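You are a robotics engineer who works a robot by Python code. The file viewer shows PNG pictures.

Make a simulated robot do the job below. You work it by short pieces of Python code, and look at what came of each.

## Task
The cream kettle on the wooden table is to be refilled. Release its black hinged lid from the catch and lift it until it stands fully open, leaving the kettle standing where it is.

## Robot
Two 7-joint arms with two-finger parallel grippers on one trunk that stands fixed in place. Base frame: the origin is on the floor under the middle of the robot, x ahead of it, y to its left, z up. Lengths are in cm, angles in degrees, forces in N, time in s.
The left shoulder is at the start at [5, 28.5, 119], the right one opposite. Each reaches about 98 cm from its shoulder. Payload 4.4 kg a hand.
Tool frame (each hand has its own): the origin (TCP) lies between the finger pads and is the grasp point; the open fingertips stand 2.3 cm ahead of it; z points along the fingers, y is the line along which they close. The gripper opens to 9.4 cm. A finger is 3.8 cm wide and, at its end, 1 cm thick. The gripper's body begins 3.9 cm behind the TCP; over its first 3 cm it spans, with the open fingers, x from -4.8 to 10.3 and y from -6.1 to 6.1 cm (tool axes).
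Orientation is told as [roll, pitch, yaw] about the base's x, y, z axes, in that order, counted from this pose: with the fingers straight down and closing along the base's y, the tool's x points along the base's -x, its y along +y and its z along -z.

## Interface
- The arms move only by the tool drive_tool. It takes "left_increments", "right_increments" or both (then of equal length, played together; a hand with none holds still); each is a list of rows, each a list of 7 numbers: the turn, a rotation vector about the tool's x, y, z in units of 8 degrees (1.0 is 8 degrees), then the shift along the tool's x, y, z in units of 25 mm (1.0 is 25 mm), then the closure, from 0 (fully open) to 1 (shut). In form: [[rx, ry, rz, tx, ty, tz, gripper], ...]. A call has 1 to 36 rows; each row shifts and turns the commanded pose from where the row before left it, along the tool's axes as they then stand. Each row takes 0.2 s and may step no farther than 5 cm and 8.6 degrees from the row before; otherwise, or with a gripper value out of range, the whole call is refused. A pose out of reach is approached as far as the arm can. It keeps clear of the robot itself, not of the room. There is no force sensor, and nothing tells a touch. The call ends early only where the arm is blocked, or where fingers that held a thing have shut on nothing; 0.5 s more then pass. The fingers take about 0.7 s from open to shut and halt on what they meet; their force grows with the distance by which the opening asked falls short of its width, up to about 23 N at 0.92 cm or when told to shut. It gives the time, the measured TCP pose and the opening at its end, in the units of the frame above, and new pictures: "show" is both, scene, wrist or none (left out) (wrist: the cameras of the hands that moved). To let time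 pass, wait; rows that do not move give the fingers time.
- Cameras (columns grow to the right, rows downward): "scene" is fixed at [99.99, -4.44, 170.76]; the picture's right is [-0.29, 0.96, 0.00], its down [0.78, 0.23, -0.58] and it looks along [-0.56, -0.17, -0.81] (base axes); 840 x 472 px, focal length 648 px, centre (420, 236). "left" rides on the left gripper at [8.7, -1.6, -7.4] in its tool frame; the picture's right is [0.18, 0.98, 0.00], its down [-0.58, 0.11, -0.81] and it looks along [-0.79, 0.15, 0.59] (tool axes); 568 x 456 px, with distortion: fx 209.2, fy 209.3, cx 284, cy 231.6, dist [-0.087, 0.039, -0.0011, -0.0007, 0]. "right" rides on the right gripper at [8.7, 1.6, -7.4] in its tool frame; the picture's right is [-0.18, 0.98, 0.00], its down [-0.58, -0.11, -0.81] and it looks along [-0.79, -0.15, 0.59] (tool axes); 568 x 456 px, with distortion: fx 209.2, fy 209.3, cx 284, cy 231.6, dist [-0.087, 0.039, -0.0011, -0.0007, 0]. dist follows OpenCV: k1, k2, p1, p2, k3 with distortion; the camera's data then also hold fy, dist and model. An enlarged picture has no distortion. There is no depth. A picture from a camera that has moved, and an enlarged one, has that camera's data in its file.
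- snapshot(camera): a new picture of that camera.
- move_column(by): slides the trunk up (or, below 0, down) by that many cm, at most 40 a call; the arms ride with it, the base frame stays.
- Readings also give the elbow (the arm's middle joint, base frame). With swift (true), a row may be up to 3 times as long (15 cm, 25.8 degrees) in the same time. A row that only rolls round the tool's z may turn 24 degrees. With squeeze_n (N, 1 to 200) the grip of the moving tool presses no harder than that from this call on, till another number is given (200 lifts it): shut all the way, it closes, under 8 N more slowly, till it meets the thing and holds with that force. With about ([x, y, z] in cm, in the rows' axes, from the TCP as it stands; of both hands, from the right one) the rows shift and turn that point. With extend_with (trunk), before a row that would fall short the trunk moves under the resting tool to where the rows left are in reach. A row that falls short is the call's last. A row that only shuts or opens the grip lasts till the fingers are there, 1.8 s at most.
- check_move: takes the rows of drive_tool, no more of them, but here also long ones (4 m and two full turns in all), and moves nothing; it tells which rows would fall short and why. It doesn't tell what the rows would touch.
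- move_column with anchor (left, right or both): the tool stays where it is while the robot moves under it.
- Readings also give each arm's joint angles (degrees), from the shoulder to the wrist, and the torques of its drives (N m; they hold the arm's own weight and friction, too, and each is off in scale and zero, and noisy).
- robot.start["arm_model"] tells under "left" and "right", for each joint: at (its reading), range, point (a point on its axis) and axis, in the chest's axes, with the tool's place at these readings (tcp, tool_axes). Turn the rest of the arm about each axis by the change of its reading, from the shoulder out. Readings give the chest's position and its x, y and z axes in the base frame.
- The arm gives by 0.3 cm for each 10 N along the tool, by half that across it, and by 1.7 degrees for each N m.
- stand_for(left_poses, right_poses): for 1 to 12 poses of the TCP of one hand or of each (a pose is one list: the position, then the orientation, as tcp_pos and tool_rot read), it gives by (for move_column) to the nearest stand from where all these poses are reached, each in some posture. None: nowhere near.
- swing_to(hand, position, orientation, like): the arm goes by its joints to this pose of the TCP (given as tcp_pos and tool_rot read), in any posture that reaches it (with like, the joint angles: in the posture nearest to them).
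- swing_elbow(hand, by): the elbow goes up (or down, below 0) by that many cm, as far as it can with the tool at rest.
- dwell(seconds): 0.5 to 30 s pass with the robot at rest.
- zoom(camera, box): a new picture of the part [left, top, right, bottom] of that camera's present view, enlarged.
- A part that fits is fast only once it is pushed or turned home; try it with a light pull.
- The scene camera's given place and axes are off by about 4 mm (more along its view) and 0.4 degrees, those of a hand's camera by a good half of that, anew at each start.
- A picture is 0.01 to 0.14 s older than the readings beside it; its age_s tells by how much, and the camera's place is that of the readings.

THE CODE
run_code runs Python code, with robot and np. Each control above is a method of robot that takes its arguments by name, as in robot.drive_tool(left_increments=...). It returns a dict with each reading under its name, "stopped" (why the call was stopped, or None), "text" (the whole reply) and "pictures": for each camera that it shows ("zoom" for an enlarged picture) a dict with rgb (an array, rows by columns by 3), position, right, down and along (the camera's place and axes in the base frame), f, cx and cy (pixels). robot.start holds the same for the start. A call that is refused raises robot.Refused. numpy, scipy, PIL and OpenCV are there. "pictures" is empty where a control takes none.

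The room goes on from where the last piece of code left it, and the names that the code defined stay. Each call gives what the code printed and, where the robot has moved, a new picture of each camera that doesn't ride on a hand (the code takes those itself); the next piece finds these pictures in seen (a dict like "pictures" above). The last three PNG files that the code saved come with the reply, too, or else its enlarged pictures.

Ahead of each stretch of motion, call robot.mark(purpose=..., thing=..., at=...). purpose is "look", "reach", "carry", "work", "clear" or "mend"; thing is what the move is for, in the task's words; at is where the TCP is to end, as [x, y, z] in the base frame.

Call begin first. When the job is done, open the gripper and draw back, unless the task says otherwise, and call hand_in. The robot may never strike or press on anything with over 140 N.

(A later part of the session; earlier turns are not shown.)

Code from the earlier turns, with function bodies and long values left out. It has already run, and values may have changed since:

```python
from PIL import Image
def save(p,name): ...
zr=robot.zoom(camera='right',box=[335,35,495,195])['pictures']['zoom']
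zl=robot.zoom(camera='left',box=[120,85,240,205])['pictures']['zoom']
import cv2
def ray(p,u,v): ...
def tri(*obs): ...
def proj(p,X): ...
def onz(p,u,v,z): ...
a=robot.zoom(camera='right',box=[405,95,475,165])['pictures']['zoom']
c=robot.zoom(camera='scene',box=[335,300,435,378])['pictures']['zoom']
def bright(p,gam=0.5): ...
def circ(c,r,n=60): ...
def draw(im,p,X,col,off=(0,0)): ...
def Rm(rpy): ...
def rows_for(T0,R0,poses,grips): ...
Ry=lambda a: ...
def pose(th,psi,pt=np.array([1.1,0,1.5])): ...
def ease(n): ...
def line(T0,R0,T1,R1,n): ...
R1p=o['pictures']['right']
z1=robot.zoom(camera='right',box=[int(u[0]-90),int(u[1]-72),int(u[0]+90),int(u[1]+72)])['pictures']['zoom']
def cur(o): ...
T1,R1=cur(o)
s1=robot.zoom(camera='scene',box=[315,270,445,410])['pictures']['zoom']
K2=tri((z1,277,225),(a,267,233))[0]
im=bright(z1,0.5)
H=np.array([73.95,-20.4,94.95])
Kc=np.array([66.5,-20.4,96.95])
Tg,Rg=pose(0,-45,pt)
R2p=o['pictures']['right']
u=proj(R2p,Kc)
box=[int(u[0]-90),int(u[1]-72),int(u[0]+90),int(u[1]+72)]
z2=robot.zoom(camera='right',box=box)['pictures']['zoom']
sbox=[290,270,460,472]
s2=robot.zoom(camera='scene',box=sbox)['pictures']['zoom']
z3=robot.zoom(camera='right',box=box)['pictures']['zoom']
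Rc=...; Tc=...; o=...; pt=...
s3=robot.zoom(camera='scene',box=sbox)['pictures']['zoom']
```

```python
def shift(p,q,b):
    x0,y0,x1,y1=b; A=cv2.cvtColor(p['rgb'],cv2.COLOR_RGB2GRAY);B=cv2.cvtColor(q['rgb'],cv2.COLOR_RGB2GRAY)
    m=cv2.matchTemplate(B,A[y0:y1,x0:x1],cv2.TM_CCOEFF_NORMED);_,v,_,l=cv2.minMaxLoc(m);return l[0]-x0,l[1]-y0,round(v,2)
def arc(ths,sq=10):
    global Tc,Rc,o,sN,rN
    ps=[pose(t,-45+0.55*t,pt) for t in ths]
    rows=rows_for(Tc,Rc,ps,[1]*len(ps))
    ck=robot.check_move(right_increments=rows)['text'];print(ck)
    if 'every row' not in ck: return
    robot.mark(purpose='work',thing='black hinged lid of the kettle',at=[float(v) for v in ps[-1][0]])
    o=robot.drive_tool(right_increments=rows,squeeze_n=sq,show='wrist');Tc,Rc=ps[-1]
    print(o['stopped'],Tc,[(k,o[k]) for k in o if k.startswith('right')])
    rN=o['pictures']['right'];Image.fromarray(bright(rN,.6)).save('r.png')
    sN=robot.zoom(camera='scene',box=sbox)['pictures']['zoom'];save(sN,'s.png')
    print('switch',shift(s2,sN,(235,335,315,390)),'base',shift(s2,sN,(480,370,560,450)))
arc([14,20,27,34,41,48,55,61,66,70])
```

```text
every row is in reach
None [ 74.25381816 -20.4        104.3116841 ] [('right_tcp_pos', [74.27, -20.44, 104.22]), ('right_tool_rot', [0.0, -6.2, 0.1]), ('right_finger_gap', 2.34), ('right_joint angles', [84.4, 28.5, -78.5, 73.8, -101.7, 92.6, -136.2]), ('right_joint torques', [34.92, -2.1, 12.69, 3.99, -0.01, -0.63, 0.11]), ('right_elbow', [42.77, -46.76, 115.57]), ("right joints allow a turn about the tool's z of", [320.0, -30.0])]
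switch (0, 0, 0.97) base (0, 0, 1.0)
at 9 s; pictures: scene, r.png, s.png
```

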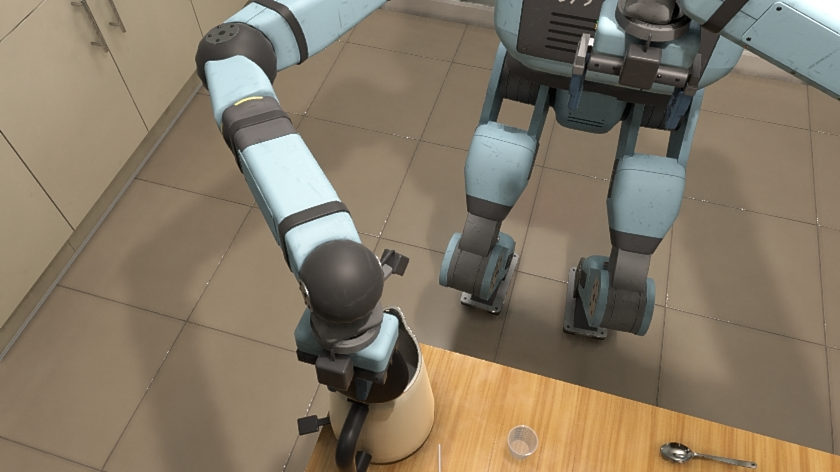

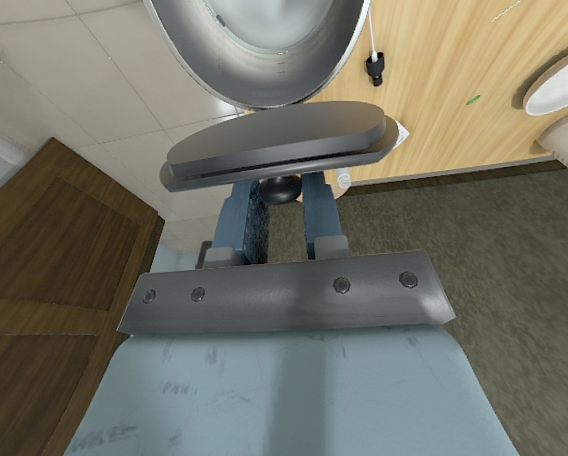

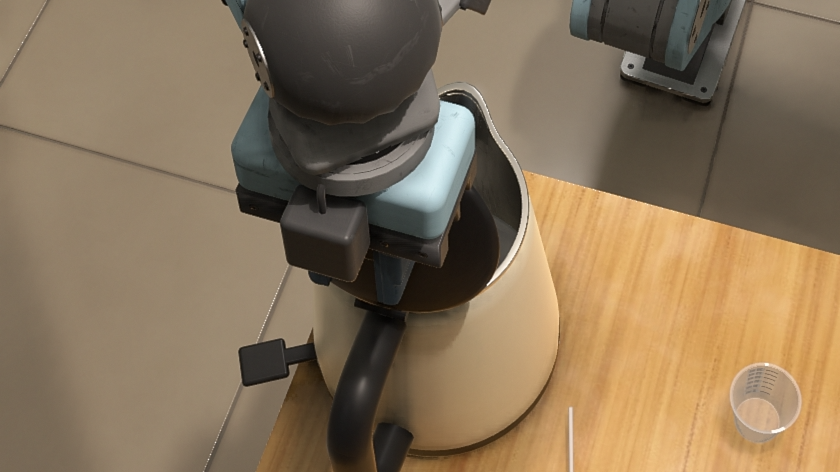

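```python
s70=sN
def look():
    global lN
    print('spout',shift(s70,sN,(455,78,500,105)),'rim',shift(s70,sN,(505,170,535,260)))
    lN=robot.zoom(camera='left',box=[120,85,240,205])['pictures']['zoom'];save(lN,'l.png')
    print('left spout',shift(zl,lN,(150,205,240,260)))
look()
arc([74,80,85])
look()
```

```text
spout (0, 0, 1.0) rim (0, 0, 1.0)
left spout (-1, -1, 0.94)
every row is in reach
None [ 76.49612587 -20.4        104.0659977 ] [('right_tcp_pos', [76.47, -20.39, 104.12]), ('right_tool_rot', [-0.1, 1.7, 0.2]), ('right_finger_gap', 2.34), ('right_joint angles', [85.3, 23.1, -78.6, 61.6, -97.3, 97.8, -142.5]), ('right_joint torques', [35.97, -1.73, 10.97, 2.5, -0.17, -0.48, 0.13]), ('right_elbow', [44.31, -42.85, 116.11]), ("right joints allow a turn about the tool's z of", [320.0, -30.0])]
switch (0, 0, 0.86) base (0, 0, 1.0)
spout (-1, 2, 0.96) rim (0, 3, 0.99)
left spout (0, 4, 0.92)
at 10 s; pictures: scene, r.png, s.png, l.png
```

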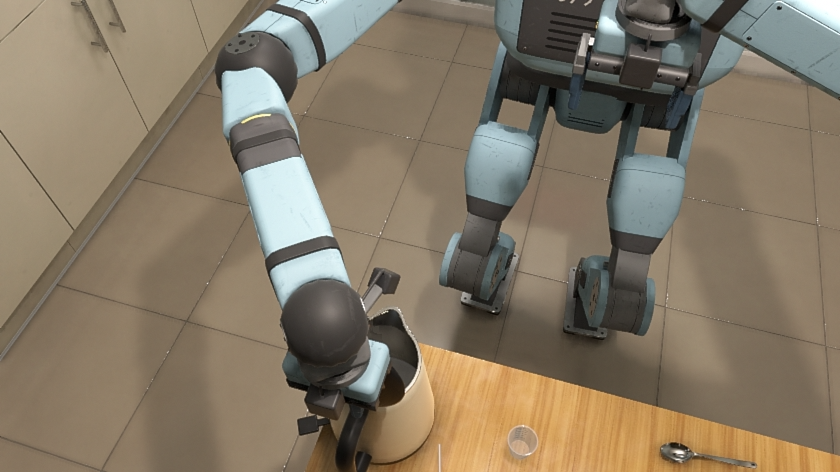

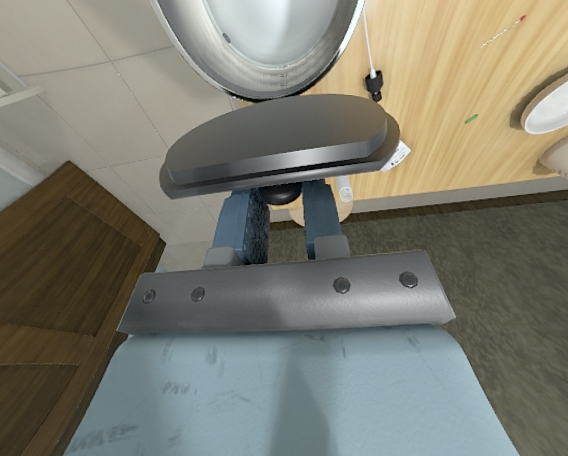

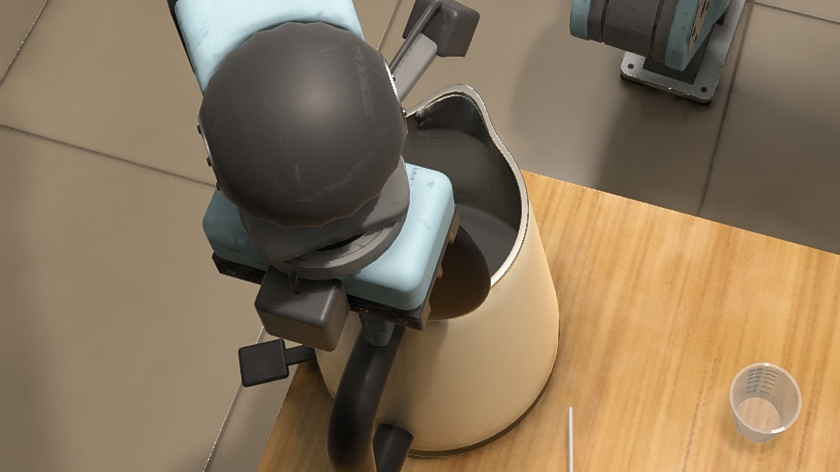

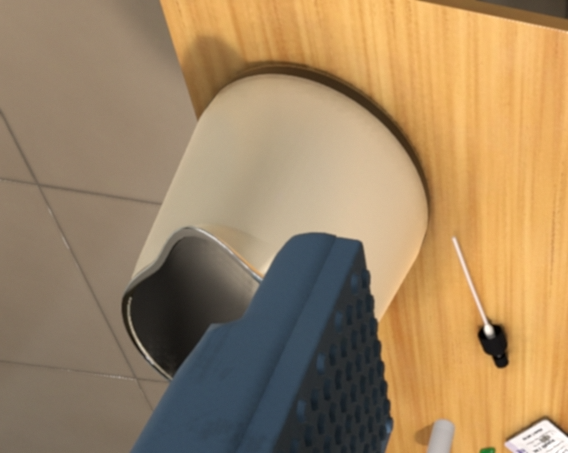

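```python
sN=robot.zoom(camera='scene',box=sbox)['pictures']['zoom'];look()
z5=robot.zoom(camera='right',box=[150,40,410,248])['pictures']['zoom']
im=bright(z5,.6)
for th,col in ((80,(255,0,0)),(85,(0,255,0)),(90,(0,0,255))):
    for y in (-24.4,-16.55): draw(im,z5,H+Ry(th)@(np.array([63.5,y,94.95])-H),col)
Image.fromarray(im).resize((1136,906)).save('z5.png')
```

```text
spout (-1, 2, 0.96) rim (0, 3, 0.99)
left spout (0, 4, 0.92)
at 10 s; pictures: l.png, z5.png
```

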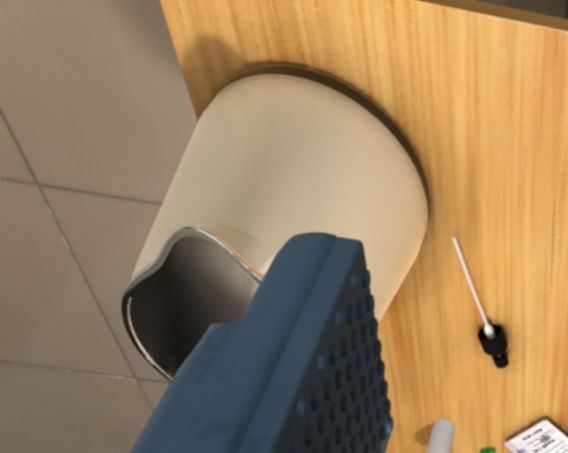

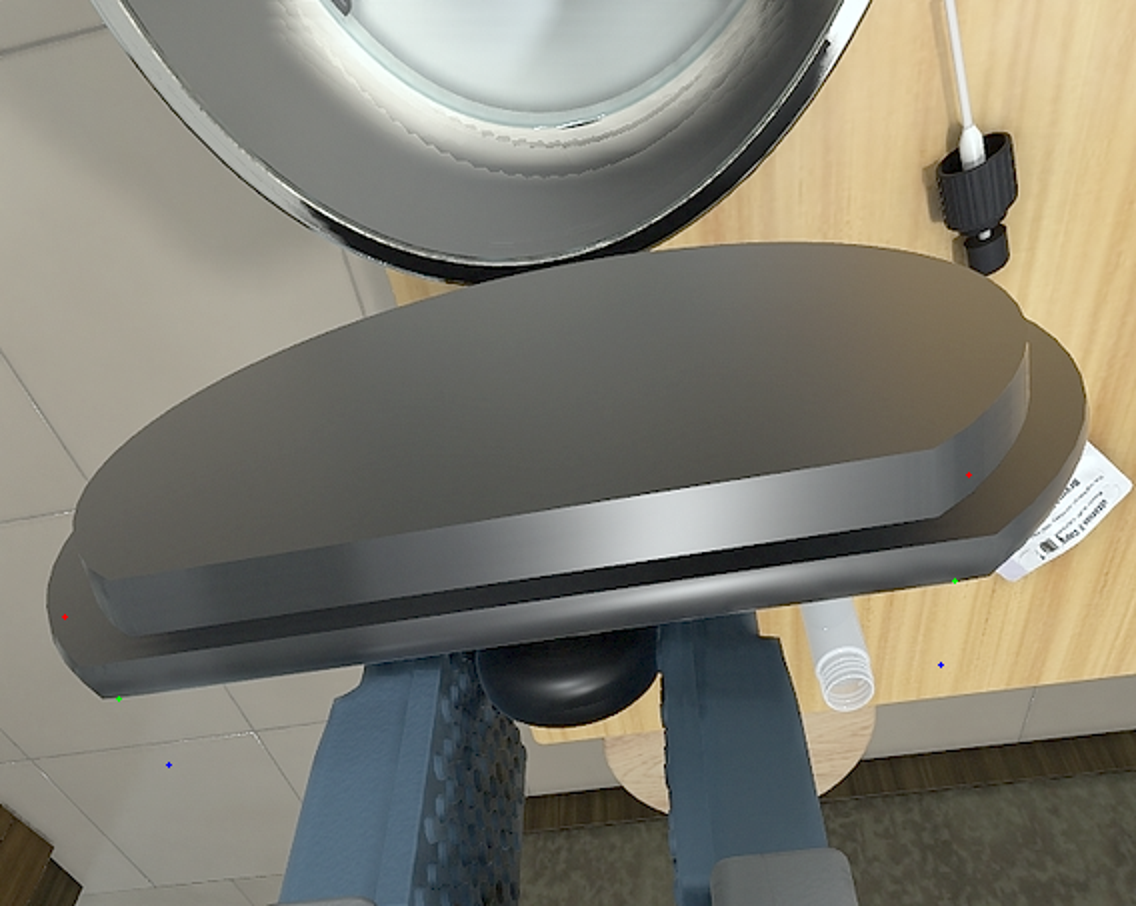

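```python
robot.mark(purpose='work',thing='black hinged lid of the kettle',at=[float(v) for v in Tc])
o=robot.drive_tool(right_increments=[[0,0,0,0,0,0,1]],squeeze_n=3.5,show='wrist')
print(o['stopped'],o['time_s'],[(k,o[k]) for k in o if k.startswith('right')])
Image.fromarray(bright(o['pictures']['right'],.6)).save('r.png')
sN=robot.zoom(camera='scene',box=sbox)['pictures']['zoom'];save(sN,'s.png');look()
```

```text
None 10.4 [('right_tcp_pos', [76.52, -20.38, 104.12]), ('right_tool_rot', [-0.2, 1.8, 0.1]), ('right_finger_gap', 2.35), ('right_joint angles', [85.3, 23.0, -78.6, 61.4, -97.3, 97.9, -142.5]), ('right_joint torques', [36.26, -2.34, 10.59, 3.17, -0.12, -0.6, -0.03]), ('right_elbow', [44.48, -43.1, 116.15]), ("right joints allow a turn about the tool's z of", [320.0, -30.0])]
spout (-1, 2, 0.94) rim (0, 3, 0.99)
left spout (1, 5, 0.92)
at 10 s; pictures: scene, r.png, s.png, l.png
```

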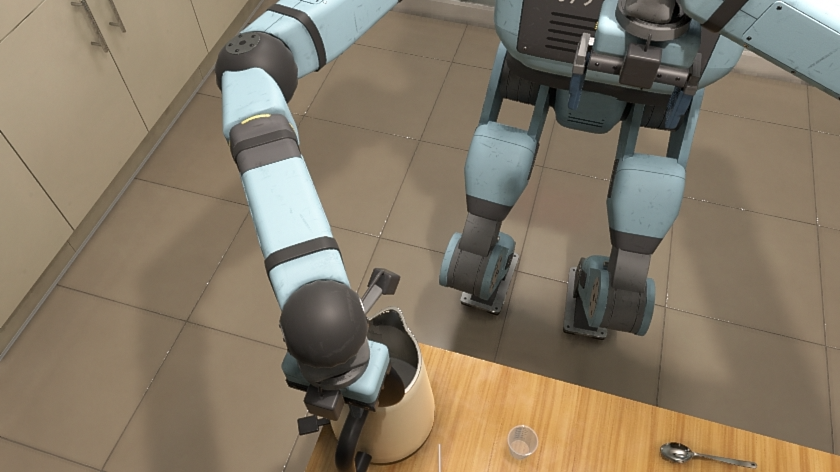

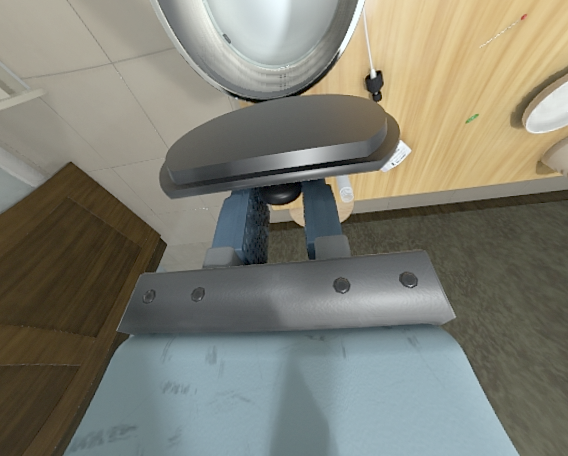

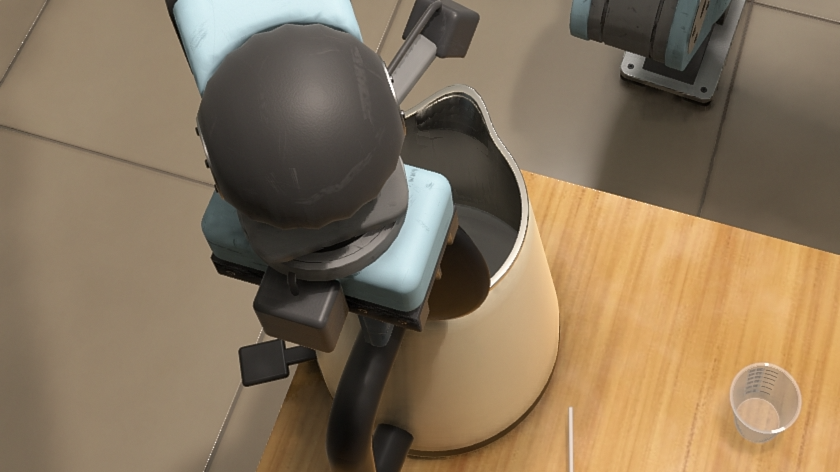

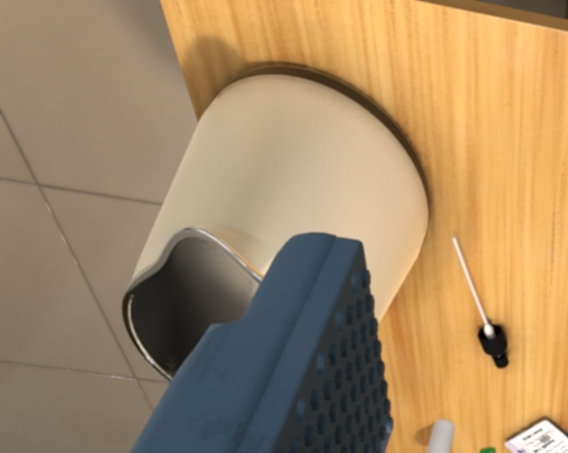

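```python
o=robot.dwell(seconds=0.6)
print(o['stopped'],o['time_s'],[(k,o[k]) for k in o if k.startswith('right')])
sN=robot.zoom(camera='scene',box=sbox)['pictures']['zoom'];look()
z6=robot.zoom(camera='right',box=[150,40,410,248])['pictures']['zoom']
Image.fromarray(bright(z6,.6)).resize((1136,906)).save('z6.png')
print(shift(z5,z6,(20,260,100,360)),shift(z5,z6,(440,170,540,290)),shift(z5,z6,(100,40,400,115)))
```

```text
None 11.0 [('right_tcp_pos', [76.52, -20.38, 104.12]), ('right_tool_rot', [-0.2, 1.8, 0.1]), ('right_finger_gap', 2.37), ('right_joint angles', [85.3, 23.0, -78.6, 61.4, -97.3, 97.9, -142.5]), ('right_joint torques', [35.96, -1.89, 10.82, 3.15, -0.12, -0.66, 0.0]), ('right_elbow', [44.48, -43.1, 116.15])]
spout (-1, 2, 0.95) rim (0, 3, 0.99)
left spout (1, 5, 0.92)
(0, 0, 0.99) (1, 0, 0.94) (0, 1, 0.97)
at 11 s; pictures: scene, l.png, z6.png
```

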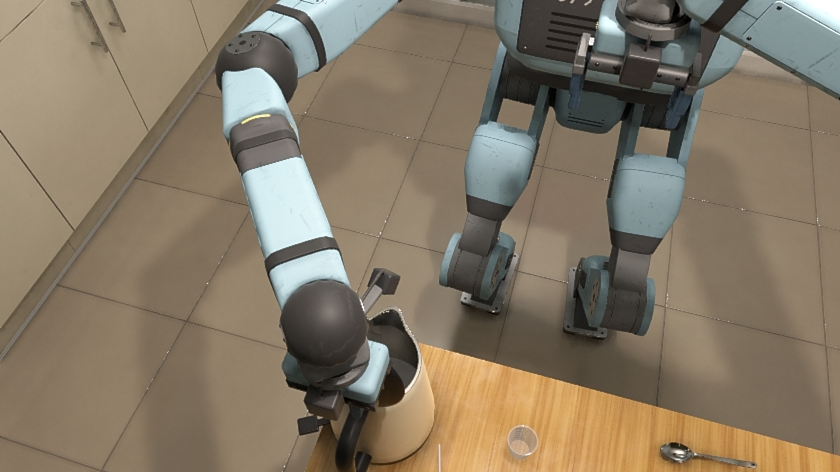

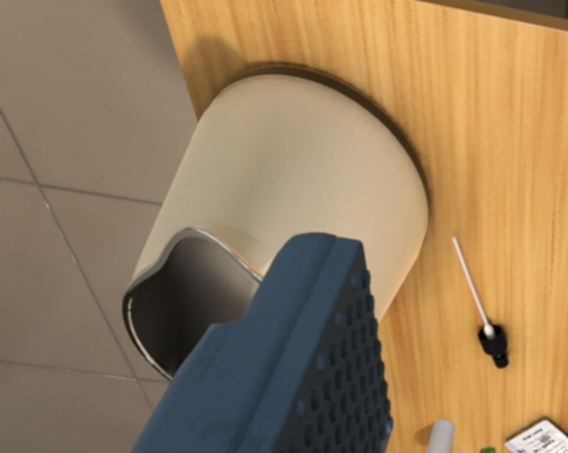

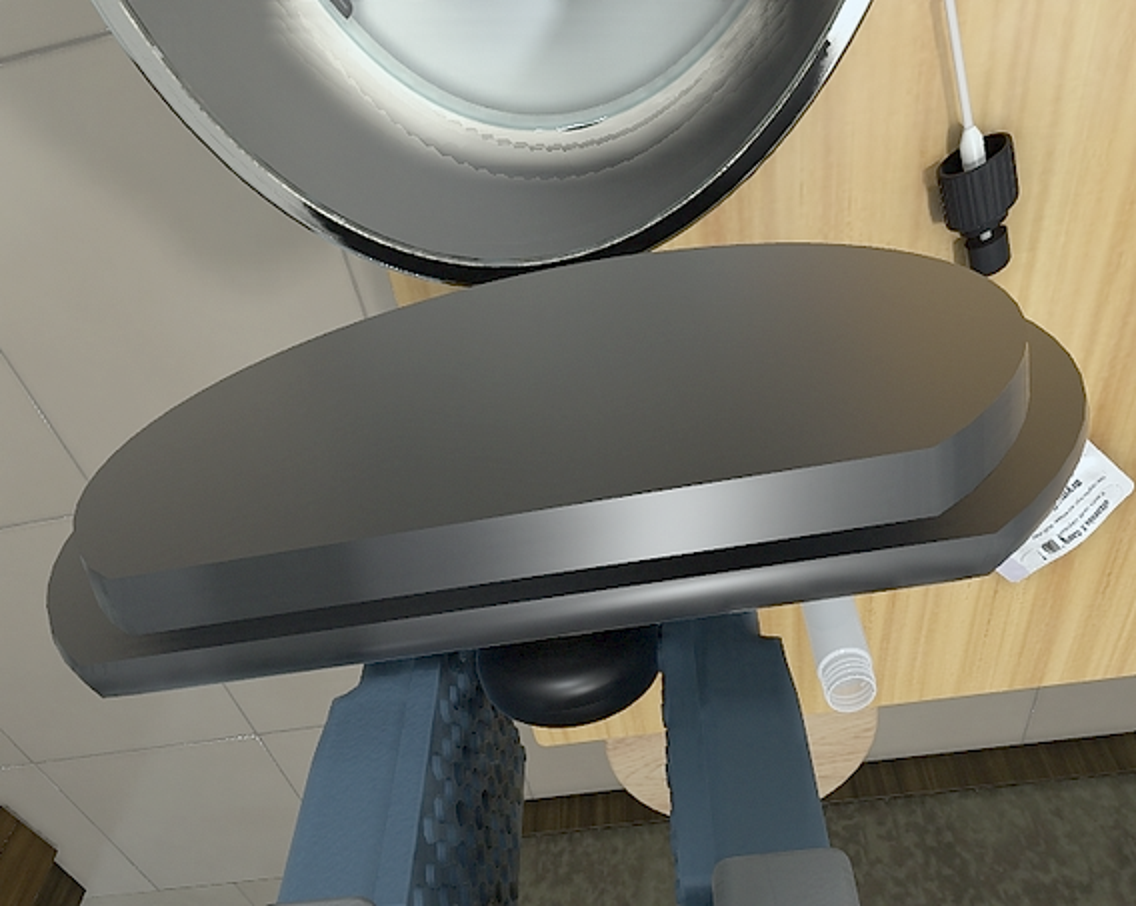

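```python
Tn=Tc+np.array([-0.3,0,0])
robot.mark(purpose='clear',thing='black hinged lid of the kettle',at=[float(v) for v in Tn])
o=robot.drive_tool(right_increments=rows_for(Tc,Rc,[(Tn,Rc)]*2,[1,0.5]),show='wrist');Tc=Tn
print(o['stopped'],o['time_s'],[(k,o[k]) for k in o if k.startswith('right')])
sN=robot.zoom(camera='scene',box=sbox)['pictures']['zoom'];save(sN,'s.png');look()
z7=robot.zoom(camera='right',box=[150,40,410,248])['pictures']['zoom']
Image.fromarray(bright(z7,.6)).resize((1136,906)).save('z7.png')
print(shift(z5,z7,(20,260,100,360)),shift(z5,z7,(440,170,540,290)),shift(z5,z7,(100,40,400,115)))
```

```text
None 11.7 [('right_tcp_pos', [76.3, -20.48, 104.03]), ('right_tool_rot', [-0.1, 2.0, 0.1]), ('right_finger_gap', 4.68), ('right_joint angles', [85.3, 23.3, -78.6, 62.1, -97.2, 98.0, -142.2]), ('right_joint torques', [35.06, -1.5, 10.23, 3.81, 0.14, -0.31, 0.05]), ('right_elbow', [44.32, -43.27, 116.12]), ("right joints allow a turn about the tool's z of", [320.0, -30.0])]
spout (0, 0, 0.96) rim (0, 0, 1.0)
left spout (-1, -1, 0.9)
(-6, -7, 0.96) (-2, -9, 0.85) (-1, 0, 0.93)
at 12 s; pictures: scene, s.png, l.png, z7.png
```

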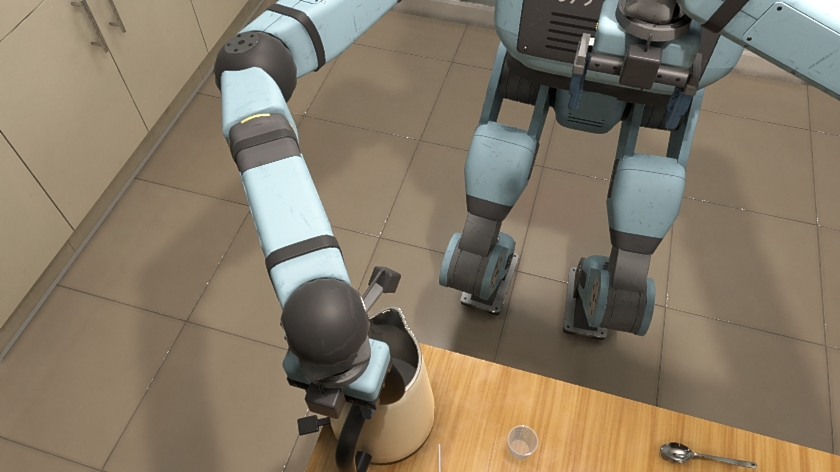

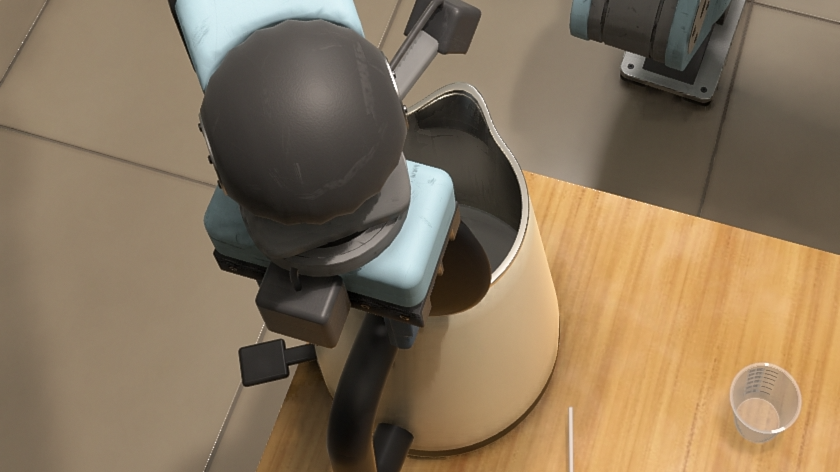

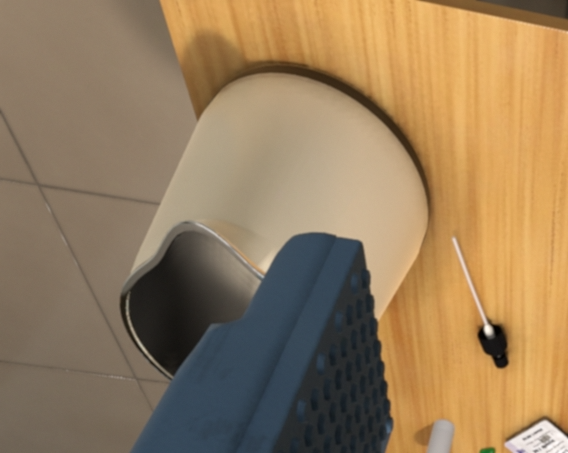

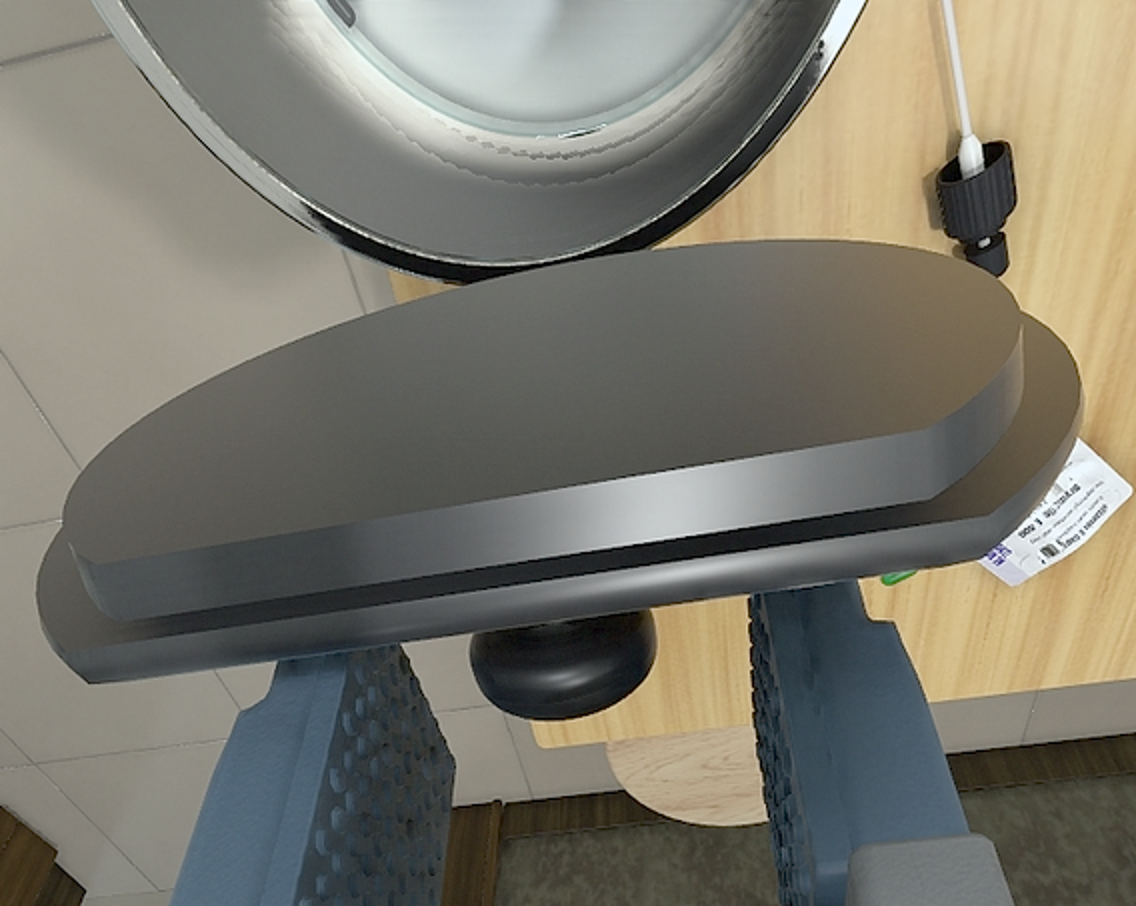

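```python
P0=Tc.copy();P1=P0+[0.5,0,11];P2=P0+[0,-1,16];P3=P0+np.array([-11,-14,16])
ps=[]
for s in ease(14):
    ps.append(((1-s)**3*P0+3*s*(1-s)**2*P1+3*s*s*(1-s)*P2+s**3*P3, Rm([0,1.75-14*s*s,0])))
print(np.array([p[0] for p in ps]).round(1))
rows=rows_for(Tc,Rc,ps,0.5*(1-ease(14)))
ck=robot.check_move(right_increments=rows)['text'];print(ck)
if 'every row' in ck:
    robot.mark(purpose='clear',thing='cream kettle',at=[float(v) for v in P3])
    o=robot.drive_tool(right_increments=rows,show='wrist');Tc,Rc=ps[-1]
    print(o['stopped'],o['right_tcp_pos'],o['right_finger_gap'])
    sN=robot.zoom(camera='scene',box=sbox)['pictures']['zoom'];look();save(sN,'s.png')
    print('switch',shift(s2,sN,(235,335,315,390)),'base',shift(s2,sN,(480,370,560,450)))
    rF=o['pictures']['right'];save(rF,'r.png')
```

```text
[[ 76.2 -20.4 104.5]
 [ 76.3 -20.4 105.7]
 [ 76.3 -20.4 107.5]
 [ 76.3 -20.6 109.6]
 [ 76.2 -20.9 112. ]
 [ 75.8 -21.5 114.2]
 [ 75.  -22.5 116.2]
 [ 73.8 -24.  117.7]
 [ 72.2 -26.  118.8]
 [ 70.4 -28.3 119.5]
 [ 68.4 -30.6 119.9]
 [ 66.8 -32.6 120. ]
 [ 65.6 -33.9 120.1]
 [ 65.2 -34.4 120.1]]
every row is in reach
None [65.39, -34.45, 120.12] 9.13
spout (0, 0, 0.96) rim (0, 0, 0.99)
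left spout (22, -198, 0.89)
switch (0, 0, 0.97) base (0, 1, 0.99)
at 15 s; pictures: scene, l.png, s.png, r.png
```

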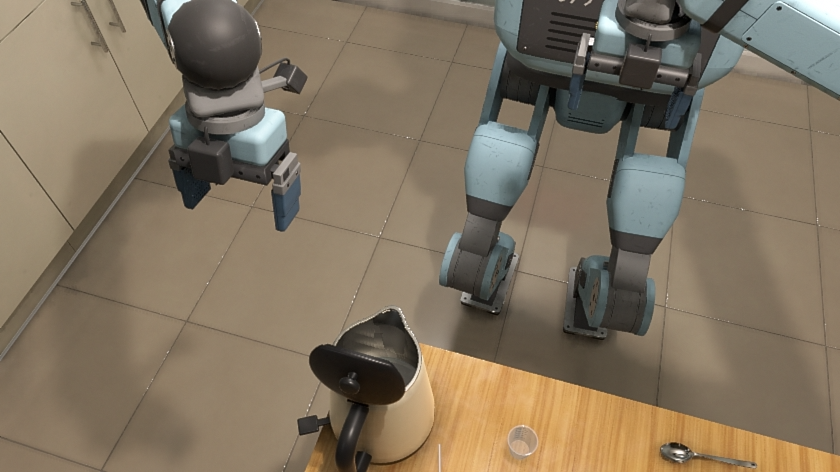

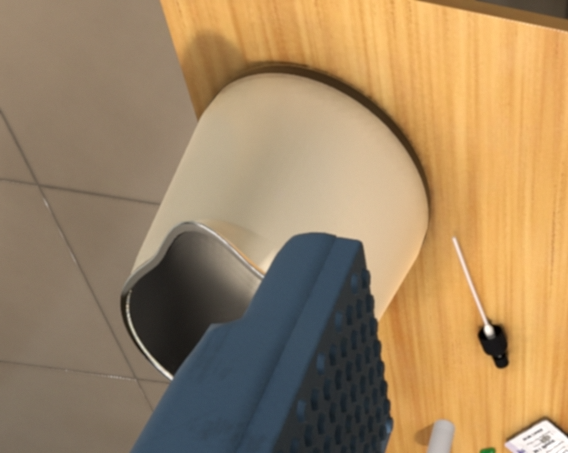

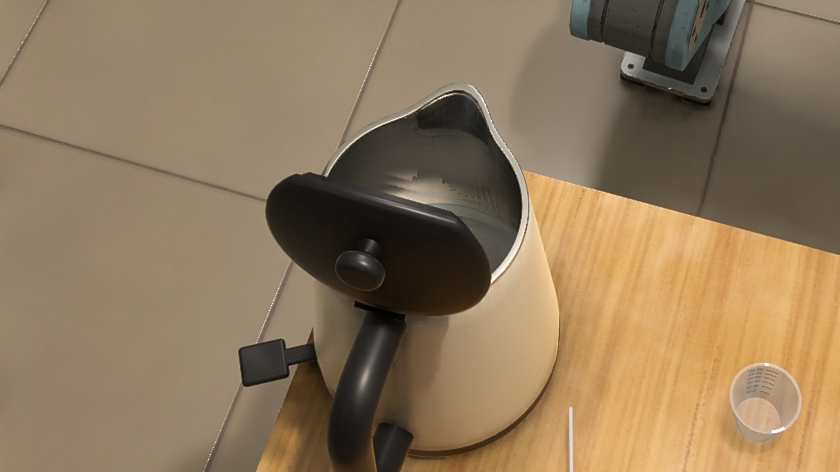

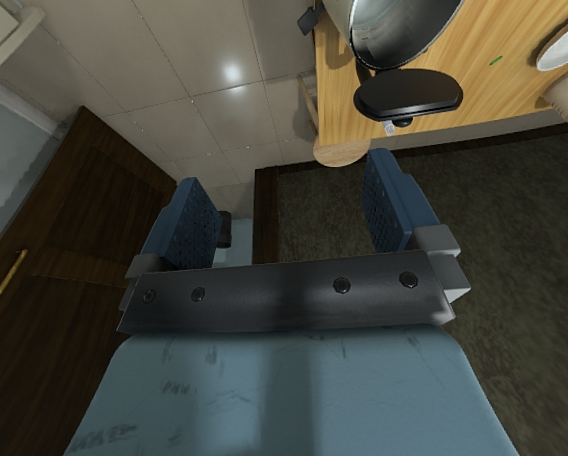

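```python
for nm,X in (('knob',tri((sN,361,268),(rF,402,121))),('corner',tri((sN,452,212),(rF,459,106)))):
    d=X[0]-H; d0=(Kc-H) if nm=='knob' else np.array([-10.5,0,0.1])
    print(nm,X,np.degrees(np.arctan2(d[2],-d[0])-np.arctan2(d0[2],-d0[0])))
print('release view',tri((sN,361,268),(z7,282,331)))
```

```text
knob (array([ 75.01, -20.28, 102.93]), [0.18, 0.18]) 82.53931406872469
corner (array([ 72.06, -16.42, 105.53]), [0.01, 0.01]) 79.32592213138004
release view (array([ 75.03, -20.26, 103.26]), [0.21, 0.21])
at 15 s; pictures: none, as the robot has not moved
```

Request:
hand_in()

```text
Handed in.
```

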